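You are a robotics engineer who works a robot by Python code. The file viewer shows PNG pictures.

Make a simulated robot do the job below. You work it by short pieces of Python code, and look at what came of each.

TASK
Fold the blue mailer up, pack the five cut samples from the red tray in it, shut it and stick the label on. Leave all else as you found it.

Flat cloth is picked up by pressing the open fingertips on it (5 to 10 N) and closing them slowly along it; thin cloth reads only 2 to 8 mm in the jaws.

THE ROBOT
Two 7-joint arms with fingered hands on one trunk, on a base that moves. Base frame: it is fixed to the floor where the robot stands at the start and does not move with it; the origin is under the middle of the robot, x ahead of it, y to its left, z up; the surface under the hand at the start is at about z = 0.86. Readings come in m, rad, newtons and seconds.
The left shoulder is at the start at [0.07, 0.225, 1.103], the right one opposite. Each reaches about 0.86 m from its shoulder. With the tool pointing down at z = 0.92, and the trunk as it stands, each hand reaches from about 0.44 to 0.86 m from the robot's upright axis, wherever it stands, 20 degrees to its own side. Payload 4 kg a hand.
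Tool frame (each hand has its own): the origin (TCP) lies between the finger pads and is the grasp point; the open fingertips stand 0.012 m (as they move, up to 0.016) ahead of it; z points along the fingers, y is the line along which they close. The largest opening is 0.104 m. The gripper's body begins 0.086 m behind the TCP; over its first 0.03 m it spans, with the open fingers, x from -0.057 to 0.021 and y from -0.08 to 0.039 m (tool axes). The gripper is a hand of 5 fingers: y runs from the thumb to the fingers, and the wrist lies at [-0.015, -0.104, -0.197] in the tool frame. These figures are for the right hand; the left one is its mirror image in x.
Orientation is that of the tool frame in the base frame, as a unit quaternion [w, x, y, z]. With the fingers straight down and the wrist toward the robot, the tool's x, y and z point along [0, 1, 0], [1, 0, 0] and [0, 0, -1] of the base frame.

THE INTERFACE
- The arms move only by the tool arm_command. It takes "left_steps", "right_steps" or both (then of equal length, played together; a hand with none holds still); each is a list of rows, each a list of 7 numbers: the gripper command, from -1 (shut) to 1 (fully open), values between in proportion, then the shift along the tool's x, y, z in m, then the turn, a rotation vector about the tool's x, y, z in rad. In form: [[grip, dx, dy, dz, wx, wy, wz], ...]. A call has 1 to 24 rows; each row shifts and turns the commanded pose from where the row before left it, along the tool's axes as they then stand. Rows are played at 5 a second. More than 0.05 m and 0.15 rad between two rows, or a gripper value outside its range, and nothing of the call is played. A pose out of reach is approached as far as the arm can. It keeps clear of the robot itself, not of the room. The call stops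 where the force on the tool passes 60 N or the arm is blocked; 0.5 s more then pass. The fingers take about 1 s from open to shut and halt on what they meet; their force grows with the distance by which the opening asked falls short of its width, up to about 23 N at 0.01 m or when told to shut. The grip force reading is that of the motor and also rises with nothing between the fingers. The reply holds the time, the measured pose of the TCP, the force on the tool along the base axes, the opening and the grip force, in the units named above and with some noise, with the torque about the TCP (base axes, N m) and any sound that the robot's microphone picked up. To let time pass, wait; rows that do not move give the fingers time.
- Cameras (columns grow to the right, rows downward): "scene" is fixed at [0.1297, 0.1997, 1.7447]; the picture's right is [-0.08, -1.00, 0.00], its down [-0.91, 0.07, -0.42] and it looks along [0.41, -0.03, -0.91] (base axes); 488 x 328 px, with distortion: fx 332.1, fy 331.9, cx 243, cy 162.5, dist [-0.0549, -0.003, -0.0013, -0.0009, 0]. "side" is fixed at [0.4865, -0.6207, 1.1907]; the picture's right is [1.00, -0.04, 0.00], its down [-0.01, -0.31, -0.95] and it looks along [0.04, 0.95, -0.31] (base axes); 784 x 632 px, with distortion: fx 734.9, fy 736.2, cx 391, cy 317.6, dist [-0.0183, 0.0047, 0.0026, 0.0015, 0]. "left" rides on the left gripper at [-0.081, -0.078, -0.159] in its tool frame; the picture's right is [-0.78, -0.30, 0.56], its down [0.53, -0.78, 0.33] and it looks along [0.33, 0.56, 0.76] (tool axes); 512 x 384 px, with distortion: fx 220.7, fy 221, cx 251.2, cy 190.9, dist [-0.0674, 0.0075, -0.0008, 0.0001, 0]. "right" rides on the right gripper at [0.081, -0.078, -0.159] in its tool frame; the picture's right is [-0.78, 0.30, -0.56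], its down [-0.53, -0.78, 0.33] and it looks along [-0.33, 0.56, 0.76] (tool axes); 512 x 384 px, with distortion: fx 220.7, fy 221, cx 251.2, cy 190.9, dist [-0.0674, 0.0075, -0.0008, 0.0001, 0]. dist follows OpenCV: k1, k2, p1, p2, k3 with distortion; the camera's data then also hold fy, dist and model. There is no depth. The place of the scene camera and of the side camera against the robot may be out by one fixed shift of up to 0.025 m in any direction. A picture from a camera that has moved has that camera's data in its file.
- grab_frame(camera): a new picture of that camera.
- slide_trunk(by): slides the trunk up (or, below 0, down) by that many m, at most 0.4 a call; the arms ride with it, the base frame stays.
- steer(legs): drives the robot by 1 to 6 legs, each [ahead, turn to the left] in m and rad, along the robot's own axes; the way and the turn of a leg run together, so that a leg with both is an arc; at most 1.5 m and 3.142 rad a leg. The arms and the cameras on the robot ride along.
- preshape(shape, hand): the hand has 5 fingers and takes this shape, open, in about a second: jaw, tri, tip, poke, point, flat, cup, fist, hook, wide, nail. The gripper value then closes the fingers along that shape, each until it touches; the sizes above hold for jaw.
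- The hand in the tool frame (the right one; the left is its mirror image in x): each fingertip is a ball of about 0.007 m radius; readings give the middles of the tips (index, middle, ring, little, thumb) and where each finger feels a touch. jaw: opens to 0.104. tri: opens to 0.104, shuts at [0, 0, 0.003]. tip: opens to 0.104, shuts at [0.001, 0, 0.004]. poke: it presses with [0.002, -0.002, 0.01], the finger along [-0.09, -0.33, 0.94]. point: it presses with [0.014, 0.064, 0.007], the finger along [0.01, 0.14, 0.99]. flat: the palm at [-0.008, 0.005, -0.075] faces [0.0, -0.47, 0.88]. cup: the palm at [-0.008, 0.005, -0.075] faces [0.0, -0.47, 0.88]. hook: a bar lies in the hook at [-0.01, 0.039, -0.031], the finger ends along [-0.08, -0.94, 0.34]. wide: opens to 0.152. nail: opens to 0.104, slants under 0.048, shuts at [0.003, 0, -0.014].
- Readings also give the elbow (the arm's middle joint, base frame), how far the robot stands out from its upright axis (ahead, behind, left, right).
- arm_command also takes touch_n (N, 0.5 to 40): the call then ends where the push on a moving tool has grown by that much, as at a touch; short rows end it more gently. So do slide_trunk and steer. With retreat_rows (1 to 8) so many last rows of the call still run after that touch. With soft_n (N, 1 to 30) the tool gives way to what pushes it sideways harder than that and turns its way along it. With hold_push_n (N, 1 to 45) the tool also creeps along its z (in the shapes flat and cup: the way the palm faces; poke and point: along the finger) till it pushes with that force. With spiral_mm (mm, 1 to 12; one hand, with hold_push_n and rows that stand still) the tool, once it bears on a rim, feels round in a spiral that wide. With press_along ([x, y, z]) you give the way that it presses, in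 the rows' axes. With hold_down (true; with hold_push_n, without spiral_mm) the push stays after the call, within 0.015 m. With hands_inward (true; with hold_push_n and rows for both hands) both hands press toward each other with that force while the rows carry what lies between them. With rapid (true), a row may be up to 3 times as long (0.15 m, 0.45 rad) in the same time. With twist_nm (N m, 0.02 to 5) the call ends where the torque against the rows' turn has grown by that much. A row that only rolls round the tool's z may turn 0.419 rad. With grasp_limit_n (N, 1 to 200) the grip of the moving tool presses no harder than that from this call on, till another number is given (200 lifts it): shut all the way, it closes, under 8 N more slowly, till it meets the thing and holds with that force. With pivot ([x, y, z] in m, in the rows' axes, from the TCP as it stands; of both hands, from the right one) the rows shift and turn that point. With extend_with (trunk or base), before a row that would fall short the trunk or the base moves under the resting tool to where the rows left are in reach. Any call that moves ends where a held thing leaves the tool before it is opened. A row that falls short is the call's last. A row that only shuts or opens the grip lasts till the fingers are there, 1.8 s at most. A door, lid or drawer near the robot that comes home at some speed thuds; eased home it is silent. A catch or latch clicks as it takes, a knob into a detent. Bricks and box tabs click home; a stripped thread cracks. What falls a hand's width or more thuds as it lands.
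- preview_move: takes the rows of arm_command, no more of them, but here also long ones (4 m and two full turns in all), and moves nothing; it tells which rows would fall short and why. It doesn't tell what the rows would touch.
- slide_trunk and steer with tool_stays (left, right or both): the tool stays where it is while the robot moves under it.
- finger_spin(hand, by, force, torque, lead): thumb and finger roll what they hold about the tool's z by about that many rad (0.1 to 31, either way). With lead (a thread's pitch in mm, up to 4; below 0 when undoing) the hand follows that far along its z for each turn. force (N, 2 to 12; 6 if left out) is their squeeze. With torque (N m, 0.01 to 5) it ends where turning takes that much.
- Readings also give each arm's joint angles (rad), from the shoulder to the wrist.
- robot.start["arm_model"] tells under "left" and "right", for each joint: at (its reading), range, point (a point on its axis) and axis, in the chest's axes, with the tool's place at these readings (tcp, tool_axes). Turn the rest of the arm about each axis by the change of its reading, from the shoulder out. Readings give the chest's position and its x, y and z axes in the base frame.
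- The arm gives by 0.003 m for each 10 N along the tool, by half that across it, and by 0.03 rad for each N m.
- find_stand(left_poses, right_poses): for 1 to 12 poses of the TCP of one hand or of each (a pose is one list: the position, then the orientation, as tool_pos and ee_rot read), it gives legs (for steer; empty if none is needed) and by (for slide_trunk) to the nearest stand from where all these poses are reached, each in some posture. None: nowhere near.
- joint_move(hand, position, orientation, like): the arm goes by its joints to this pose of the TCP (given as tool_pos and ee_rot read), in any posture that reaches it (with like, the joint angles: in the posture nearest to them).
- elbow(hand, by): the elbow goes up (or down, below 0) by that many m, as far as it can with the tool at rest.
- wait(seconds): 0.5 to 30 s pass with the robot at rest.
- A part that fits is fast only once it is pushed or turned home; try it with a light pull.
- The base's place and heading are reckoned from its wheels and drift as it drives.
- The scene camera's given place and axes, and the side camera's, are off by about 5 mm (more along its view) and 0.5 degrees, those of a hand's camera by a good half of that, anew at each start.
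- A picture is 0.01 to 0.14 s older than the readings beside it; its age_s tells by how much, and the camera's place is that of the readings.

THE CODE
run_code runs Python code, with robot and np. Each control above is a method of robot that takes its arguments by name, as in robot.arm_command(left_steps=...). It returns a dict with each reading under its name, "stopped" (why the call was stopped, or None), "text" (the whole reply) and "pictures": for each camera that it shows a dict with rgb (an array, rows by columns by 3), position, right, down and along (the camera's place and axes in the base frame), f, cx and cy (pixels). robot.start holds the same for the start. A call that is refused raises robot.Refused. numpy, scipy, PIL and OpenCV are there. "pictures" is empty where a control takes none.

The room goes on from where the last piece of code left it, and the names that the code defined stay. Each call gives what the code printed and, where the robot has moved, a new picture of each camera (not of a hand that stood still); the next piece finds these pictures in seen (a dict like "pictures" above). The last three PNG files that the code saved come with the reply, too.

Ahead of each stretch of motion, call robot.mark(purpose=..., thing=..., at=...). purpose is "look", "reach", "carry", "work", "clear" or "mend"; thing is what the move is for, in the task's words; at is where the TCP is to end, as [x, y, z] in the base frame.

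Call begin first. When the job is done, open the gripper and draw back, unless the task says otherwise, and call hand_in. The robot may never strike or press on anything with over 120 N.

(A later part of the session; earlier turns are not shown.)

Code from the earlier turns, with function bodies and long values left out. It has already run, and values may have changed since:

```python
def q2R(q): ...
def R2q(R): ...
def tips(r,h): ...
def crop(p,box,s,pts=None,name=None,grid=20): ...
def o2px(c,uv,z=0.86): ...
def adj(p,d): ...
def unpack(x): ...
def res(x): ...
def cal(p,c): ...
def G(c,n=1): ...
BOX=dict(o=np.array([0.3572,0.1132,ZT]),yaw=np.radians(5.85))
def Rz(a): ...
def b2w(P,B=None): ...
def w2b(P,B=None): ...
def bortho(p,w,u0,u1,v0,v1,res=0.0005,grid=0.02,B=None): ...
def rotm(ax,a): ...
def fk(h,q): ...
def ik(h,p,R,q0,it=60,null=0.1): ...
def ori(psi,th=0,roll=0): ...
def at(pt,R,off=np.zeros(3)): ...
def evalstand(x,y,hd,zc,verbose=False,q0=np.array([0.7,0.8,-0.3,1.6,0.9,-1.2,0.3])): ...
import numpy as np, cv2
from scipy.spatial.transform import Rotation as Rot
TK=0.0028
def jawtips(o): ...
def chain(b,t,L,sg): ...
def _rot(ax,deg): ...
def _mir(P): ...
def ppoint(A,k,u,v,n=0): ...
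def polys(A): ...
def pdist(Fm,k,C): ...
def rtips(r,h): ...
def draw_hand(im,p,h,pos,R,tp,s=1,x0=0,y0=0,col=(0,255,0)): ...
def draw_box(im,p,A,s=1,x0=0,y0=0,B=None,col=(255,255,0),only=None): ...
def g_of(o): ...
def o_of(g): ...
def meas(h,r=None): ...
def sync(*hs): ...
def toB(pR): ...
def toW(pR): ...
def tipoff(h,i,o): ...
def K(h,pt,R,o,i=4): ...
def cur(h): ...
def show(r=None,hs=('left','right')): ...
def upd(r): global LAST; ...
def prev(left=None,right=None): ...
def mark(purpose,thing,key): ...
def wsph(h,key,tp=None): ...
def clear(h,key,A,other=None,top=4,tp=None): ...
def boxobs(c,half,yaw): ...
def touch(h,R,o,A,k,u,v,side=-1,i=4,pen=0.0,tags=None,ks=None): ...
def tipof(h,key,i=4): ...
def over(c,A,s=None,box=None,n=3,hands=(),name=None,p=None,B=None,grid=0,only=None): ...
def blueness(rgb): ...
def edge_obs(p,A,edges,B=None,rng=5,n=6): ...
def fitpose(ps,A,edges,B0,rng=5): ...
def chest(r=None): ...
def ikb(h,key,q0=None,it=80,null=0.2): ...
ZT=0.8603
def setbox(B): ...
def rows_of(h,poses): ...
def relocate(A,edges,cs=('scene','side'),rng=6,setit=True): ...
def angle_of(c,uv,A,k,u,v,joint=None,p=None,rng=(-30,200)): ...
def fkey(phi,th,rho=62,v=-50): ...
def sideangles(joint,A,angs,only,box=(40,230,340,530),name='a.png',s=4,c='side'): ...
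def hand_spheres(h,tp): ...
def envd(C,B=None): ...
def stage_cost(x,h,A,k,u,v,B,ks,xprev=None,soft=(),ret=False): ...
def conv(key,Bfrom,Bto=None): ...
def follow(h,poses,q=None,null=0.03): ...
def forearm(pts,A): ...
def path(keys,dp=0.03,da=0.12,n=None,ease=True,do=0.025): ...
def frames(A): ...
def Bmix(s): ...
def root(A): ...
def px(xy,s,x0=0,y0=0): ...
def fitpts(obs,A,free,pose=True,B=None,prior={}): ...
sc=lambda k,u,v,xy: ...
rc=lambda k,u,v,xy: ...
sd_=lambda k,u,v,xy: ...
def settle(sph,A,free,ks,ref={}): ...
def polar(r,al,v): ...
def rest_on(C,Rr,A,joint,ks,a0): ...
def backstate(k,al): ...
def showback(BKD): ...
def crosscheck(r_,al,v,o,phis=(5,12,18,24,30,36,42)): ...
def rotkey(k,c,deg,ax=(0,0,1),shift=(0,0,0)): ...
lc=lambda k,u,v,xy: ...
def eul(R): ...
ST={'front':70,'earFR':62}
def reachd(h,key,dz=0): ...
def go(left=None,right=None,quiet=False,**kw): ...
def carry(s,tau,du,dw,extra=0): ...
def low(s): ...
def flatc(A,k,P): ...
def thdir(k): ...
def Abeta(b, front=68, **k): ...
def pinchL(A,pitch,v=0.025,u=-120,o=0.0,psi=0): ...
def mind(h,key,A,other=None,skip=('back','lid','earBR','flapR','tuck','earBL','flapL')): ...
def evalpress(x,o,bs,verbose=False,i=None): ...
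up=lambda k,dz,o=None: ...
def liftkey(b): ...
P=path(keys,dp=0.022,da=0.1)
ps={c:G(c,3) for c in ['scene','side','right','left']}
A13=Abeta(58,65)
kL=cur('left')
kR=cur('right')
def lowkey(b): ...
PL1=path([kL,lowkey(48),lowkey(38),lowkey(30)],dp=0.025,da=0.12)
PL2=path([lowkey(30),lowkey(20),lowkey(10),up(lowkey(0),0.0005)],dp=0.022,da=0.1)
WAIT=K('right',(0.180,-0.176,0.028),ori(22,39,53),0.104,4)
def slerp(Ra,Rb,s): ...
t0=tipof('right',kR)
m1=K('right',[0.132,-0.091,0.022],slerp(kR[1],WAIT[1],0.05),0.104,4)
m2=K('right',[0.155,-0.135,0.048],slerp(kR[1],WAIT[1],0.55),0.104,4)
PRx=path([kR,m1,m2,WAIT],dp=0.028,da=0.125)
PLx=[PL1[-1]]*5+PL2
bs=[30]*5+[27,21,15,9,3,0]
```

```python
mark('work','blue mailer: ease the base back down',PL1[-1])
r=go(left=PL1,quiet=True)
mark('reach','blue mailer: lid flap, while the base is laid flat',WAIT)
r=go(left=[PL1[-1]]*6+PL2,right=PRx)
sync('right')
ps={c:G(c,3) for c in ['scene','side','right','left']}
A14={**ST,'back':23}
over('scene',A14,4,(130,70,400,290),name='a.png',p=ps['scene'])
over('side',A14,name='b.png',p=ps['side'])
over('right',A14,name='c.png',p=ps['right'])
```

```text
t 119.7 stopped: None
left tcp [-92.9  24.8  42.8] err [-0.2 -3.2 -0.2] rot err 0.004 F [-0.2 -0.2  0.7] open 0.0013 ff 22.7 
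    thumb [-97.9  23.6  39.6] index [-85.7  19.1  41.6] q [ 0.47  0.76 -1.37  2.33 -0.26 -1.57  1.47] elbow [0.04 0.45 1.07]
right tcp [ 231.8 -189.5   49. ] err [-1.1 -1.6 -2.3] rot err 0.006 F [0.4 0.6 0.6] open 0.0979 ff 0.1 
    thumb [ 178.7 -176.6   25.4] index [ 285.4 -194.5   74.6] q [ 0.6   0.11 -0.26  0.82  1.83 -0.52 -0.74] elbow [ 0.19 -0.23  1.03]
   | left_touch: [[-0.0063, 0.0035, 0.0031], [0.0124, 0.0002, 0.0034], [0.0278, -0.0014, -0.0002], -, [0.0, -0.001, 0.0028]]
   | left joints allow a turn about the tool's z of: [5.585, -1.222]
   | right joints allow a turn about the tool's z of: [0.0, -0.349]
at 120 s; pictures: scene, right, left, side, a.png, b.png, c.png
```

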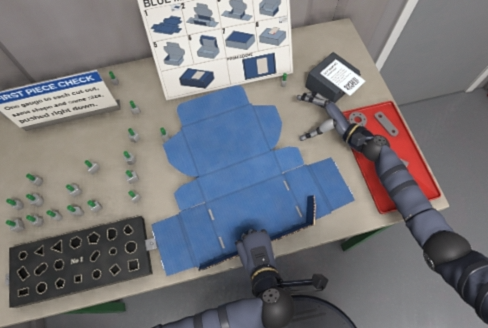

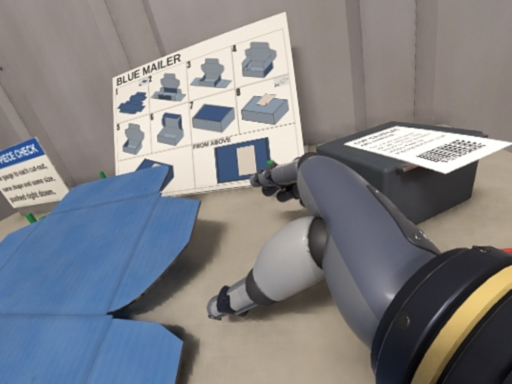

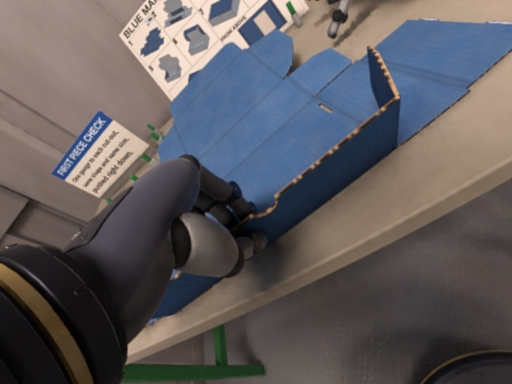

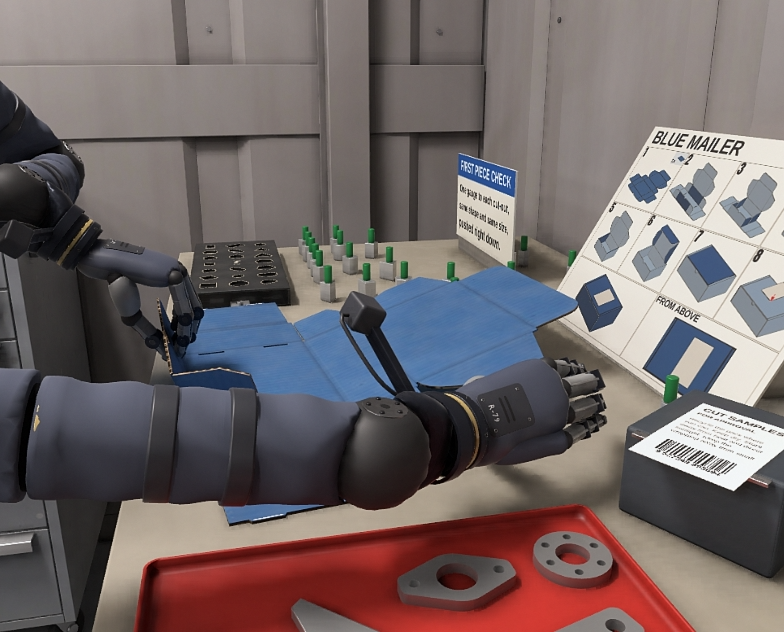

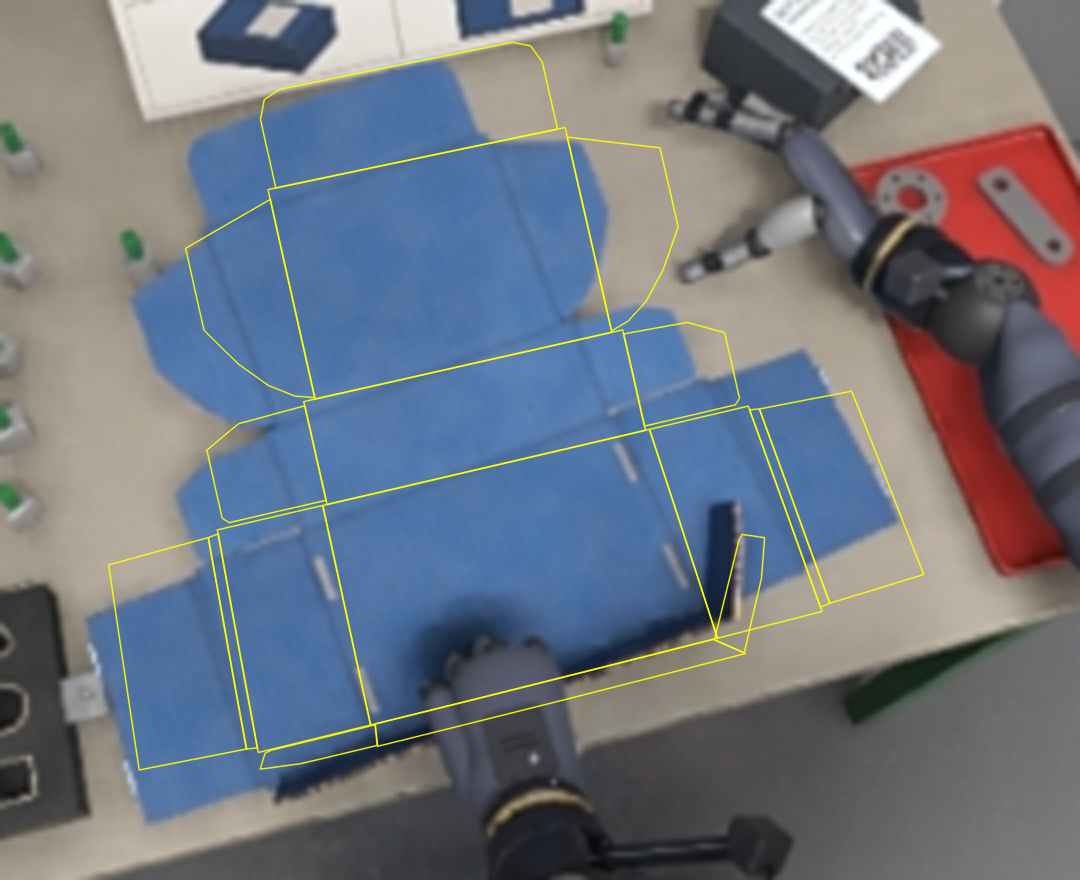

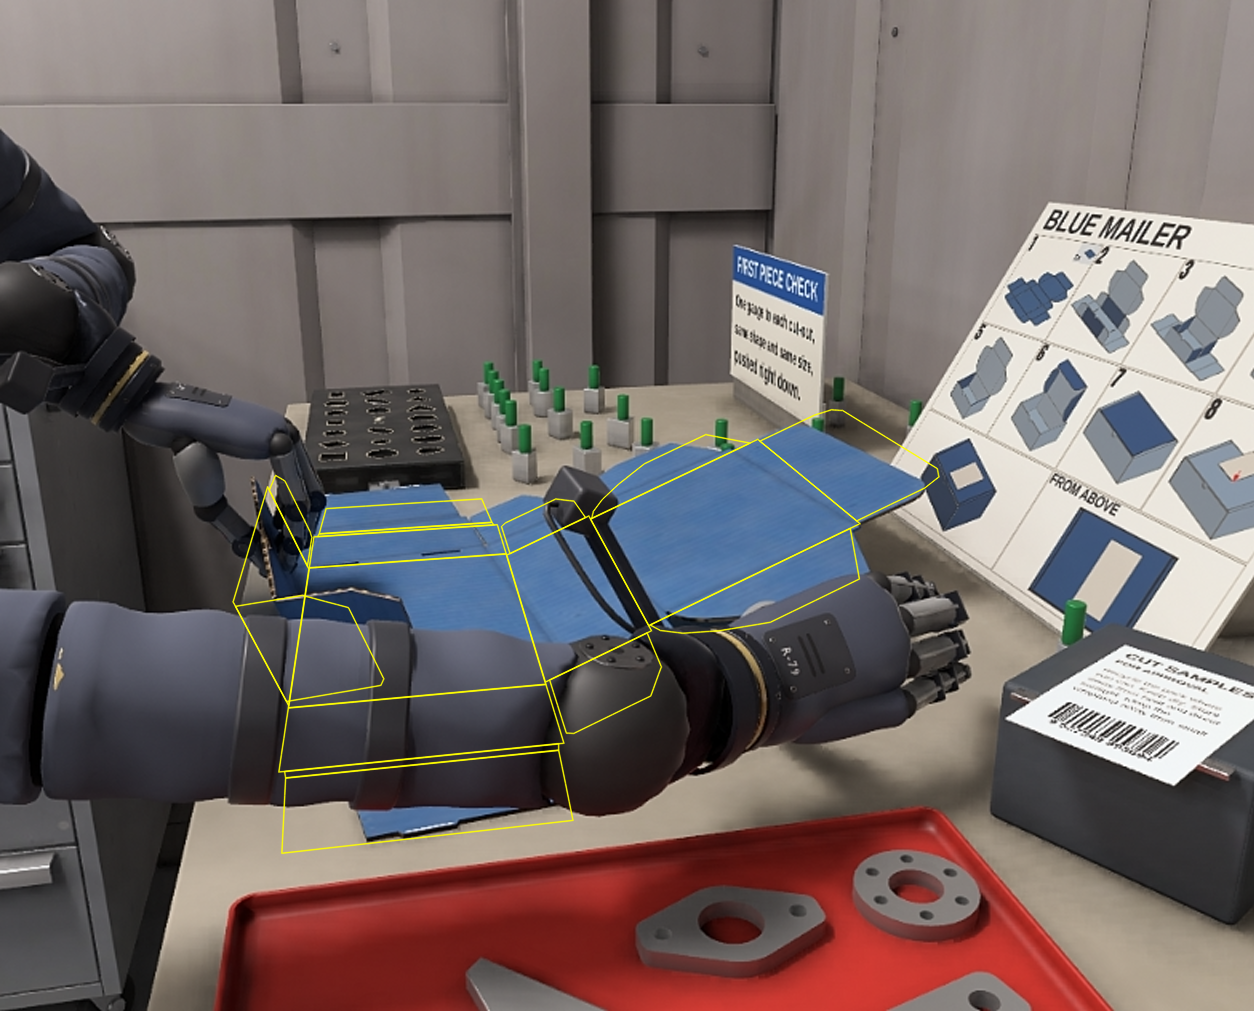

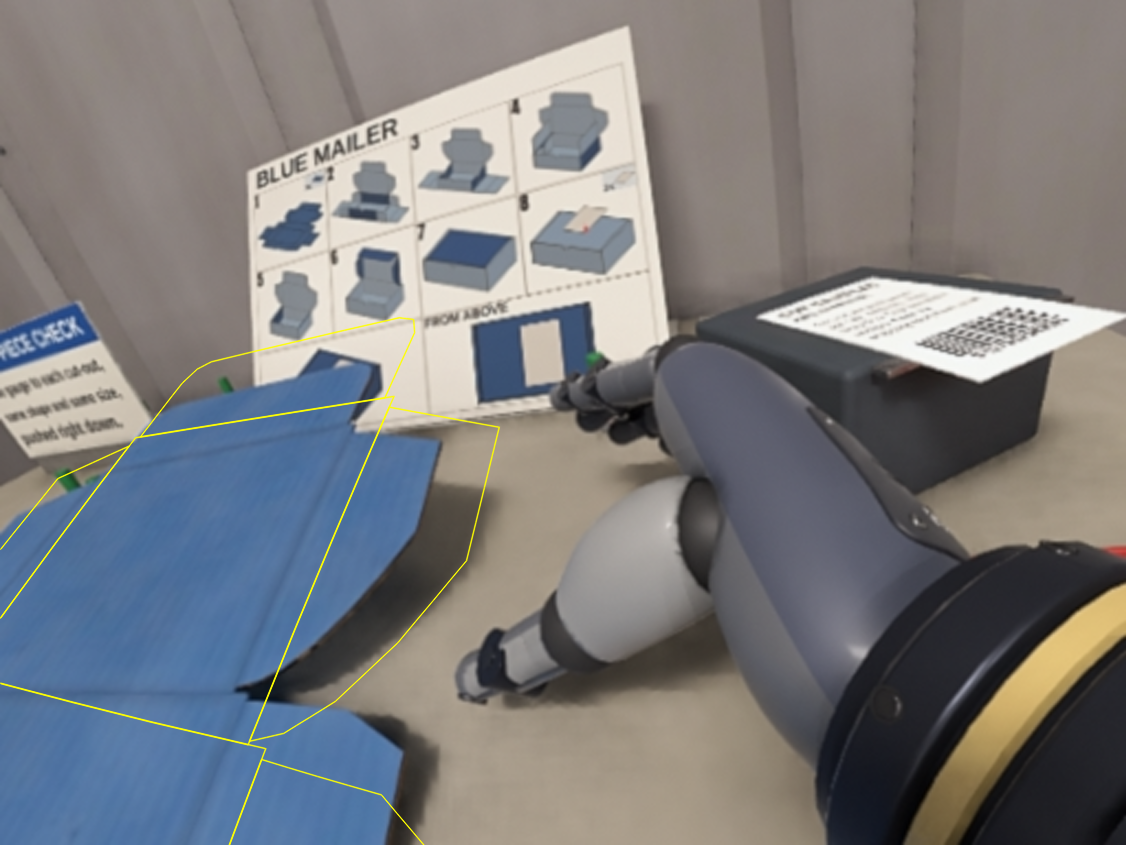

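```python
obs=[sc('inL',70,268.5,(87,619)),sc('inL',-70,268.5,(146,823)),sc('inR',70,-268.5,(805,349)),sc('inR',-70,-268.5,(898,523)),sc('flapL',271,171,(132,299)),sc('flapR',271,-171,(581,141)),sc('flapR',213,-171,(609,212)),
     sd_('inR',-70,-268.5,(367,839)),rc('flapR',271,-171,(441,441)),rc('flapR',213,-171,(417,527)),rc('lid',150,-107,(238,690)),sd_('inL',70,268.5,(441,484)),sc('front',-150,187,(275,800)),sc('earFR',-132,-187,(737,502))]
obs[-2]=sc('earFL',-132,187,(275,800))
Bold=dict(o=BOX['o'].copy(),yaw=BOX['yaw'])
A15,B15=fitpts(obs,{**ST,'back':20,'outL':3},['back','outL','front','earFR'],prior={'front':(68,3),'earFR':(62,5)})
setbox(B15); show()
over('scene',A15,4,(130,70,400,290),name='a.png',p=ps['scene'])
over('side',A15,4,(180,230,400,380),name='c.png',p=ps['side'])
print('latch',w2b([0.298,0.422,ZT]),'gauge1',w2b([0.610,0.401,ZT]),'gauge2',w2b([0.772,0.027,ZT]), eul(toB(meas('left'))[1]))
```

```text
{'back': 17.7, 'outL': 4.1, 'front': 71.3, 'earFR': 63.5} o [0.3603 0.1594 0.8603] yaw 17.08 res [-0.2 -0.7  0.2 -0.6 -0.5  0.1 -0.2 -0.9 -0.7 -1.  -0.1 -0.3  0.1  0.2  1.1  0.   0.9 -1.8  0.4  3.3 -2.1  1.7 -0.1  0.1 -0.3  0.6  0.1  0.2  1.1  0.3]
t 119.7 stopped: None
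left tcp [-92.6  27.6  42.8] err [-0.6 -3.2 -0.2] rot err 0.004 F [-0.2 -0.1  0.7] open 0.0013 ff 22.7 
    thumb [-97.7  27.1  39.6] index [-86.2  21.   41.6] q [ 0.47  0.76 -1.37  2.33 -0.26 -1.57  1.47] elbow [0.04 0.45 1.07]
right tcp [ 199.1 -229.9   49. ] err [0. 0. 0.] rot err 0.000 F [0.5 0.6 0.6] open 0.0979 ff 0.1 
    thumb [ 148.3 -209.8   25.4] index [ 251.5 -242.4   74.6] q [ 0.6   0.11 -0.26  0.82  1.83 -0.52 -0.74] elbow [ 0.19 -0.23  1.03]
   | left_touch: [[-0.0063, 0.0035, 0.0031], [0.0124, 0.0002, 0.0034], [0.0278, -0.0014, -0.0002], -, [0.0, -0.001, 0.0028]]
   | left joints allow a turn about the tool's z of: [5.585, -1.222]
   | right joints allow a turn about the tool's z of: [0.0, -0.349]
latch [0.0176 0.2693 0.    ] gauge1 [0.3097 0.1576 0.    ] gauge2 [ 0.3547 -0.2475  0.    ] [-7.8 12.9  0.1]
at 120 s; pictures: a.png, c.png
```

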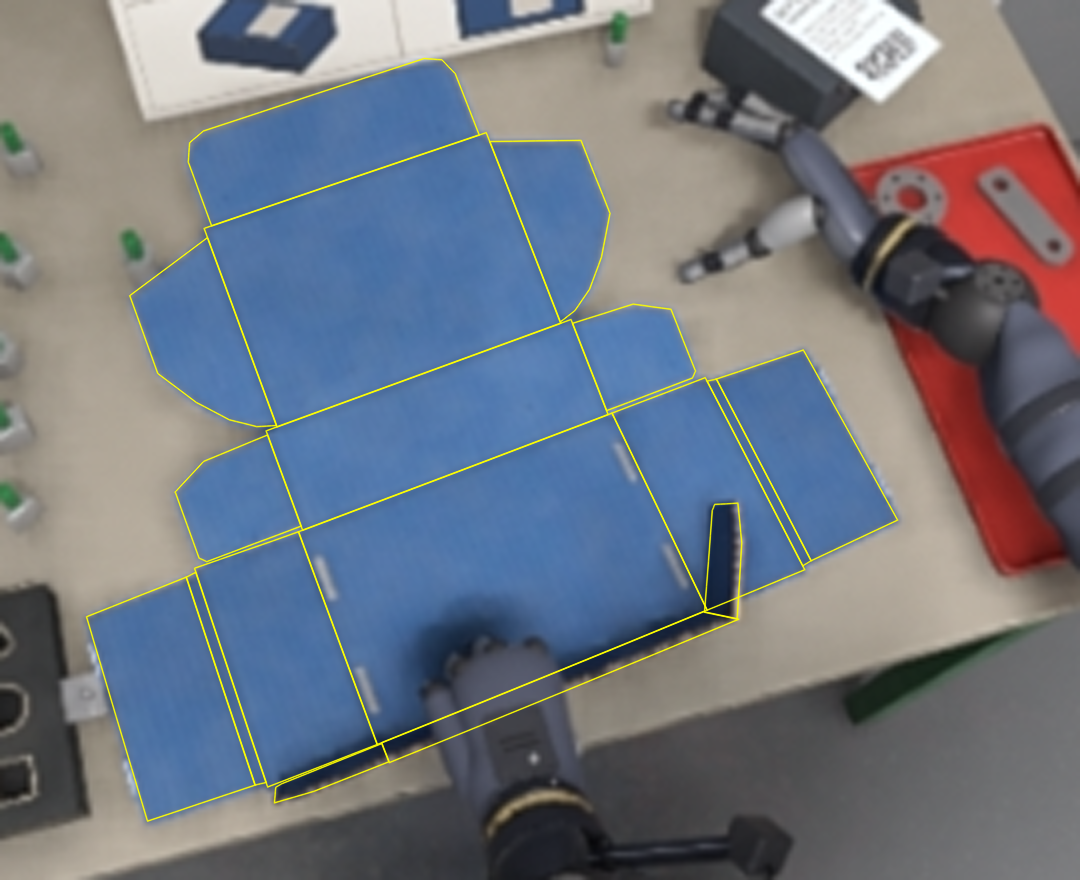

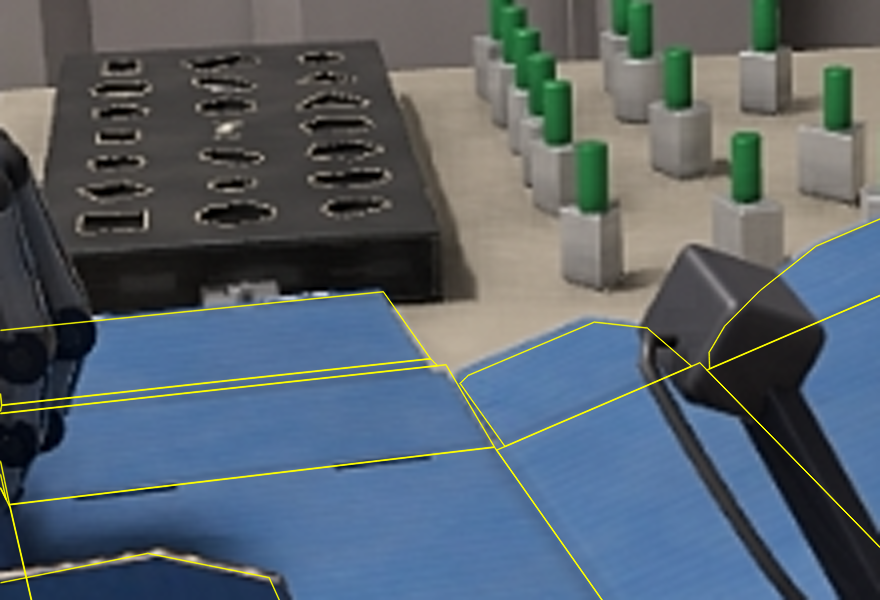

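```python
ST={'front':70,'earFR':62,'back':17.7,'outL':4}
kL=cur('left'); kR=cur('right'); Bs=dict(o=BOX['o'].copy(),yaw=BOX['yaw'])
piv=kL[0].copy(); DY=-11.0; SH=np.array([-0.014,-0.011,0])
def Bat(s):
    R=Rz(np.radians(DY*s)); o=piv+SH*s+R@(-piv*[1,1,0])-[0,0,piv[2]]
    return dict(o=b2w(o,Bs),yaw=Bs['yaw']+np.radians(DY*s))
Bt=Bat(1); print(Bt,np.degrees(Bt['yaw']))
def Lk(s): 
    k=rotkey(kL,piv,DY*s,shift=SH*s); return (k[0]+[0,0,0.003*np.sin(np.pi*s)],k[1],0.0)
setbox(Bt)
for R,pt in [(ori(24,41,53),(0.226,-0.143,0.0135)),(ori(20,39,53),(0.228,-0.143,0.0135)),(ori(20,41,50),(0.228,-0.143,0.0135))]:
    k=K('right',pt,R,0.104,4); q,e,pts=follow('right',[k])[0]
    print(eul(R),pt,'%.3f'%reachd('right',k),clear('right',k,ST,top=6),forearm(pts,ST))
UND=K('right',(0.228,-0.143,0.0135),ori(21,39.5,53),0.104,4); UNDs=conv(UND,Bt,Bs)
setbox(Bs)
N=7; ss=np.cumsum([0.5,1,1,1,1,1,0.5])/6
PLt=[Lk(s) for s in ss]
PRt=path([kR,(0.5*(kR[0]+UNDs[0])-[0,0,0.004],slerp(kR[1],UNDs[1],0.5),0.104),UNDs],n=5)
for i,s in enumerate(ss):
    k=conv(PRt[min(i,4)],Bs,Bat(s)); setbox(Bat(s)); print(i,np.round(tipof('right',k)*1e3),clear('right',k,ST,top=4)); setbox(Bs)
```

```text
{'o': array([0.3479, 0.1263, 0.8603]), 'yaw': np.float64(0.1061545894152997)} 6.082209949440794
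[24. 41. 53.] (0.226, -0.143, 0.0135) 0.626 flapR/thumb2 0 table/thumb3 5 flapR/thumb3 11 tray/wrist 14 disp/palm 16 label/palm 36 (np.float64(0.018747055336204507), 'obst')
[20. 39. 53.] (0.228, -0.143, 0.0135) 0.621 flapR/thumb2 0 table/thumb3 5 flapR/thumb3 11 disp/palm 17 tray/flange 17 label/palm 36 (np.float64(0.02216821650803561), 'obst')
[20. 41. 50.] (0.228, -0.143, 0.0135) 0.614 flapR/thumb2 -2 table/thumb3 4 flapR/thumb3 10 tray/wrist 19 disp/little1 20 label/palm 37 (np.float64(0.024176644773010215), 'obst')
0 [ 156. -206.   23.] table/thumb3 14 earBR/thumb3 22 tray/flange 25 disp/little1 31
1 [ 171. -196.   18.] table/thumb3 9 tray/flange 20 disp/palm 27 earBR/thumb3 31
2 [ 187. -185.   15.] table/thumb3 6 tray/flange 17 disp/palm 23 flapR/thumb3 25
3 [ 204. -173.   14.] table/thumb3 5 flapR/thumb3 16 tray/flange 16 flapR/thumb2 17
4 [ 216. -161.   13.] table/thumb3 5 flapR/thumb2 9 flapR/thumb3 9 disp/palm 16
5 [ 224. -149.   13.] flapR/thumb2 3 table/thumb3 5 flapR/thumb3 10 disp/palm 16
6 [ 228. -143.   13.] flapR/thumb2 0 table/thumb3 5 flapR/thumb3 11 disp/palm 16
at 120 s; pictures: none, as the robot has not moved
```

```python
setbox(Bt); UND=K('right',(0.228,-0.146,0.0135),ori(21,39.5,53),0.104,4); UNDs=conv(UND,Bt,Bs); setbox(Bs)
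PRt=path([kR,(0.5*(kR[0]+UNDs[0])-[0,0,0.004],slerp(kR[1],UNDs[1],0.5),0.104),UNDs],n=5)
mark('mend','blue mailer: turn it straight, thumb under the lid flap',UNDs)
r=go(left=PLt,right=PRt,quiet=True); setbox(Bt); show()
ps={c:G(c,3) for c in ['scene','side','right','left']}
over('scene',ST,4,(130,70,400,290),name='a.png',p=ps['scene'])
over('right',ST,name='c.png',p=ps['right'])
```

```text
t 121.6 stopped: None
left tcp [-90.4  29.7  42.7] err [ 1.6 -1.  -0.3] rot err 0.004 F [-1.2  0.1  0.3] open 0.0026 ff 22.9 
    thumb [-95.6  28.3  38.8] index [-84.   22.3  40.4] q [ 0.49  0.83 -1.4   2.36 -0.24 -1.4   1.39] elbow [0.03 0.47 1.08]
right tcp [ 280.  -159.    35.9] err [-0.5  0.3 -1.1] rot err 0.005 F [-0.   0.6 -0.4] open 0.0979 ff 0.1 
    thumb [ 227.6 -144.8   11.7] index [ 333.2 -165.4   62.2] q [ 0.67  0.03 -0.13  0.61  1.91 -0.52 -0.97] elbow [ 0.2  -0.21  1.04]
   | left_touch: [[-0.008, 0.0031, 0.0031], [0.0087, -0.0004, 0.0023], [0.0252, -0.0046, 0.0001], -, [-0.0011, -0.0013, 0.0023]]
   | left joints allow a turn about the tool's z of: [1.571, -1.396]
   | right joints allow a turn about the tool's z of: [0.0, -0.175]
at 122 s; pictures: scene, right, left, side, a.png, c.png
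```

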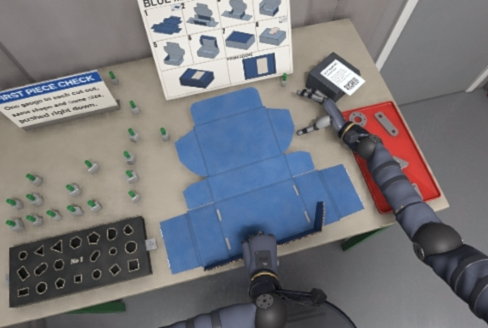

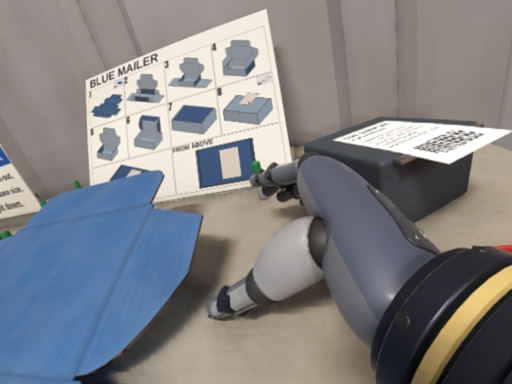

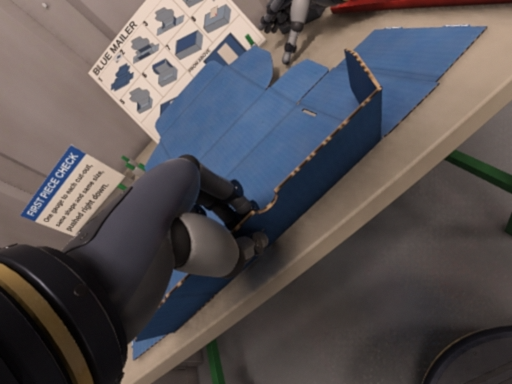

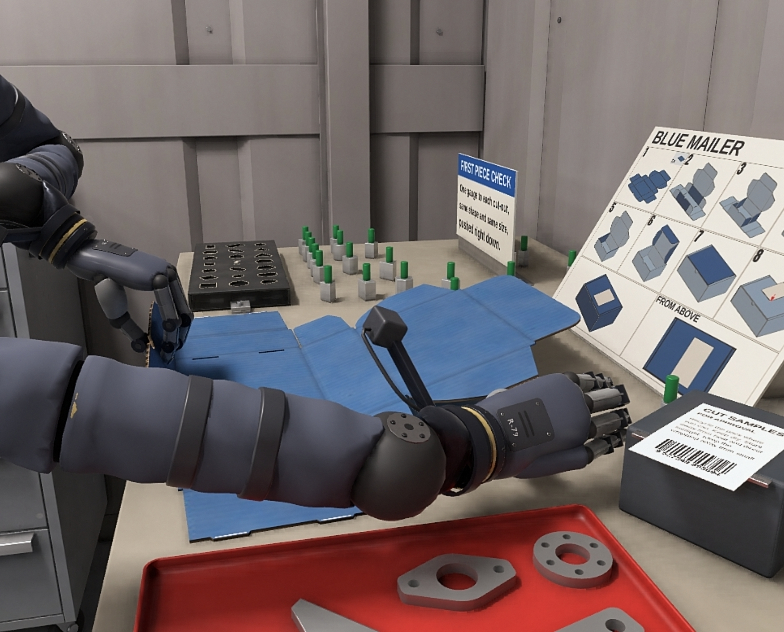

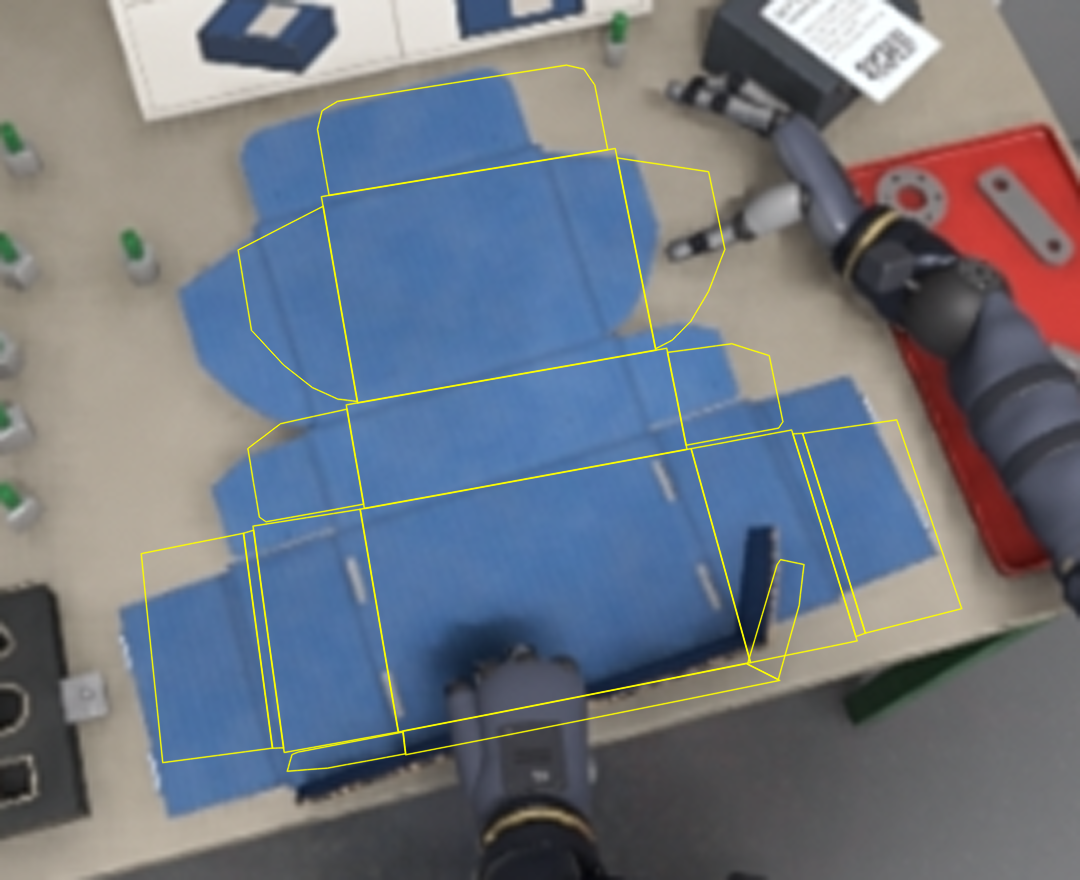

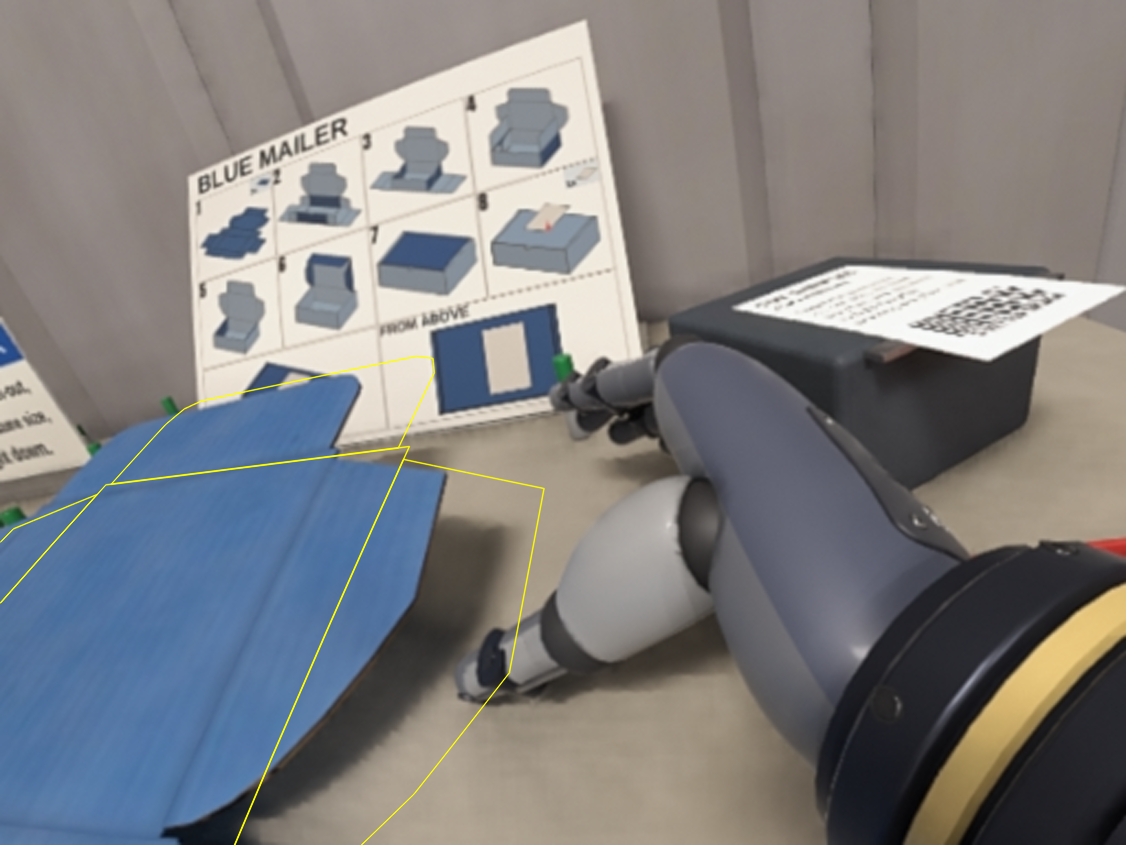

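```python
obs=[sc('inL',70,268.5,(120,608)),sc('inL',-70,268.5,(168,816)),sc('inR',70,-268.5,(851,376)),sc('inR',-70,-268.5,(937,554)),sc('flapL',271,171,(178,293)),sc('flapR',271,-171,(636,158)),sc('flapR',213,-171,(657,233)),
     rc('flapR',271,-171,(446,475)),rc('flapR',213,-171,(417,598)),rc('lid',150,-107,(165,830)),sc('earFL',-132,187,(297,801)),sc('earFR',-132,-187,(776,528)),(ps['side'],'inR',-70,-268.5,np.array([189.5,541.5]))]
A15,B15=fitpts(obs,ST,['back','outL','front','earFR'],prior={'front':(68,3),'earFR':(62,5),'outL':(4,1)})
setbox(B15); show(); print(eul(cur('right')[1]),eul(cur('left')[1]))
ST['back']=round(A15['back'],1)
for R,pt in [(ori(13,39.5,53),(0.228,-0.146,0.0135)),(ori(8,39.5,50),(0.228,-0.146,0.0135)),(ori(5,38,52),(0.228,-0.146,0.0135)),(ori(8,41,53),(0.222,-0.148,0.0135)),(ori(8,43,53),(0.222,-0.146,0.0135))]:
    k=K('right',pt,R,0.104,4); q,e,pts=follow('right',[k])[0]
    print(eul(R),pt,'%.3f'%reachd('right',k),np.round(thdir(k),2),np.round(q,2),clear('right',k,ST,top=6),forearm(pts,ST))
```

```text
{'back': 16.4, 'outL': 3.8, 'front': 71.4, 'earFR': 63.1} o [0.3497 0.1386 0.8603] yaw 13.95 res [-0.7 -0.2  0.1 -0.2 -0.8  0.  -0.5 -0.3 -0.4 -0.8 -0.9 -0.4  0.4 -0.7  1.  -2.1  0.2  2.1 -0.3  1.3 -0.2  0.8  0.1  0.   1.4 -0.1  1.1  0.2 -0.2]
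t 121.6 stopped: None
left tcp [-90.1  30.4  42.7] err [ 1.4 -1.3 -0.3] rot err 0.004 F [-1.2  0.3  0.3] open 0.0026 ff 22.9 
    thumb [-95.5  29.7  38.8] index [-84.9  22.1  40.4] q [ 0.49  0.83 -1.4   2.36 -0.24 -1.4   1.39] elbow [0.03 0.47 1.08]
right tcp [ 250.9 -207.3   35.9] err [-0.4  0.3 -1.1] rot err 0.005 F [ 0.   0.6 -0.4] open 0.0979 ff 0.1 
    thumb [ 200.9 -186.    11.7] index [ 302.7 -220.9   62.2] q [ 0.67  0.03 -0.13  0.61  1.91 -0.52 -0.97] elbow [ 0.2  -0.21  1.04]
   | left_touch: [[-0.008, 0.0031, 0.0031], [0.0087, -0.0004, 0.0023], [0.0252, -0.0046, 0.0001], -, [-0.0011, -0.0013, 0.0023]]
   | left joints allow a turn about the tool's z of: [1.571, -1.396]
   | right joints allow a turn about the tool's z of: [0.0, -0.175]
[13.1 39.5 53. ] [-15.9  13.    0. ]
[13.  39.5 53. ] (0.228, -0.146, 0.0135) 0.641 [ 0.18  0.77 -0.62] [ 0.91 -0.09  0.07  0.16  2.03 -0.57 -1.37] flapR/thumb2 -2 table/thumb3 5 flapR/thumb3 7 tray/wrist 20 gauge2/ring3 28 inR/wrist 34 (np.float64(0.025187905935766246), 'obst')
[ 8.  39.5 50. ] (0.228, -0.146, 0.0135) 0.628 [ 0.25  0.72 -0.65] [ 0.72 -0.09 -0.06  0.54  1.91 -0.37 -1.14] flapR/thumb2 -5 table/thumb3 5 flapR/thumb3 6 gauge2/ring3 31 tray/wrist 31 inR/wrist 34 (np.float64(0.03618065664126958), 'obst')
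[ 5. 38. 52.] (0.228, -0.146, 0.0135) 0.626 [ 0.26  0.73 -0.63] [ 0.7  -0.1  -0.06  0.57  1.91 -0.34 -1.09] flapR/thumb2 -4 table/thumb3 5 flapR/thumb3 6 tray/wrist 31 gauge2/ring3 32 inR/wrist 32 (np.float64(0.03628131818344215), 'obst')
[ 8. 41. 53.] (0.222, -0.148, 0.0135) 0.624 [ 0.27  0.75 -0.61] [ 0.68 -0.1  -0.03  0.58  1.94 -0.39 -1.14] flapR/thumb2 -3 table/thumb3 5 flapR/thumb3 5 tray/wrist 23 inR/wrist 25 gauge2/ring3 37 (np.float64(0.027473362420945162), 'obst')
[ 8. 43. 53.] (0.222, -0.146, 0.0135) 0.623 [ 0.3   0.74 -0.6 ] [ 0.66 -0.12  0.02  0.61  1.96 -0.38 -1.2 ] flapR/thumb2 -5 table/thumb3 5 flapR/thumb3 5 inR/wrist 21 tray/wrist 23 earBR/flange 37 (np.float64(0.025743547710581384), 'inR')
at 122 s; pictures: none, as the robot has not moved
```

```python
HOLD4=K('left',[-0.029,0.014,TK+0.008],ori(-12,-2,2.7),0.104,0)
kL=cur('left'); kR=cur('right')
k1=(kL[0]+[0,0,0.001],kL[1],0.035); k2=up(HOLD4,0.006)
P=[k1]+path([k1,k2],dp=0.02,da=0.12)
for k in P: print(np.round(k[0]*1e3),round(k[2],3),clear('left',k,ST,top=3))
UND=K('right',(0.228,-0.152,0.0140),ori(9,39.5,52),0.104,4)
PRu=path([kR,UND],n=len(P)); print(clear('right',UND,ST,top=4),reachd('right',UND))
mark('work','blue mailer: hold its base down, thumb under the lid flap',HOLD4)
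r=go(left=P,right=PRu,quiet=True)
r=go(left=[k2]*6,hold_push_n=24,hold_down=True); show(hs=('right',))
ps={c:G(c,3) for c in ['scene','side','right','left']}
over('scene',ST,4,(130,70,400,290),name='a.png',p=ps['scene'])
over('right',ST,name='c.png',p=ps['right'])
```

```text
[-92.  32.  44.] 0.035 front/index3 14 front/thumb2 20 table/thumb3 28
[-91.  32.  40.] 0.046 front/index3 19 front/thumb2 23 table/thumb3 27
[-88.  32.  33.] 0.069 base/middle3 21 table/middle3 24 front/thumb2 25
[-86.  32.  26.] 0.092 base/middle3 11 table/middle3 13 front/thumb1 19
[-85.  32.  22.] 0.104 base/middle3 5 table/middle3 8 front/thumb1 11
flapR/thumb2 0 table/thumb3 5 flapR/thumb3 6 tray/wrist 24 0.6317027663032628
t 124.7 stopped: None
left tcp [-83.4  28.5  13.2] err [-2.3  0.7 11.5] rot err 0.052 F [-4.8  1.5 24. ] open 0.0978 ff 0.0 
    thumb [-141.6   40.3   11.4] index [-27.9  11.9  10.5] q [ 0.55  0.73 -1.35  2.23  0.04 -1.5   1.33] elbow [0.06 0.44 1.07]
   | left_mean force: [-2.84, 0.32, 14.31]
   | left_still pressing with: 24
   | left_touch: [-, [0.0067, 0.061, 0.0118], -, -, -]
   | right_mean force: [0.26, -0.25, -0.34]
   | right_touch: [-, -, -, -, [0.0109, -0.0499, -0.0328]]
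   | left joints allow a turn about the tool's z of: [4.538, -0.698]
t 124.7 stopped: None
right tcp [ 273.1 -175.9   39.6] err [-3.4 -0.4  1.5] rot err 0.007 F [ 0.1 -0.4  0.2] open 0.1039 ff 0.1 
    thumb [ 223.2 -152.4   15.9] index [ 323.8 -192.5   66.3] q [ 0.75 -0.07 -0.08  0.48  2.01 -0.42 -1.18] elbow [ 0.22 -0.18  1.06]
   | left_mean force: [-2.84, 0.32, 14.31]
   | left_still pressing with: 24
   | left_touch: [-, [0.0067, 0.061, 0.0118], -, -, -]
   | right_mean force: [0.26, -0.25, -0.34]
   | right_touch: [-, -, -, -, [0.0109, -0.0499, -0.0328]]
   | left joints allow a turn about the tool's z of: [4.538, -0.698]
at 126 s; pictures: scene, right, left, side, a.png, c.png
```

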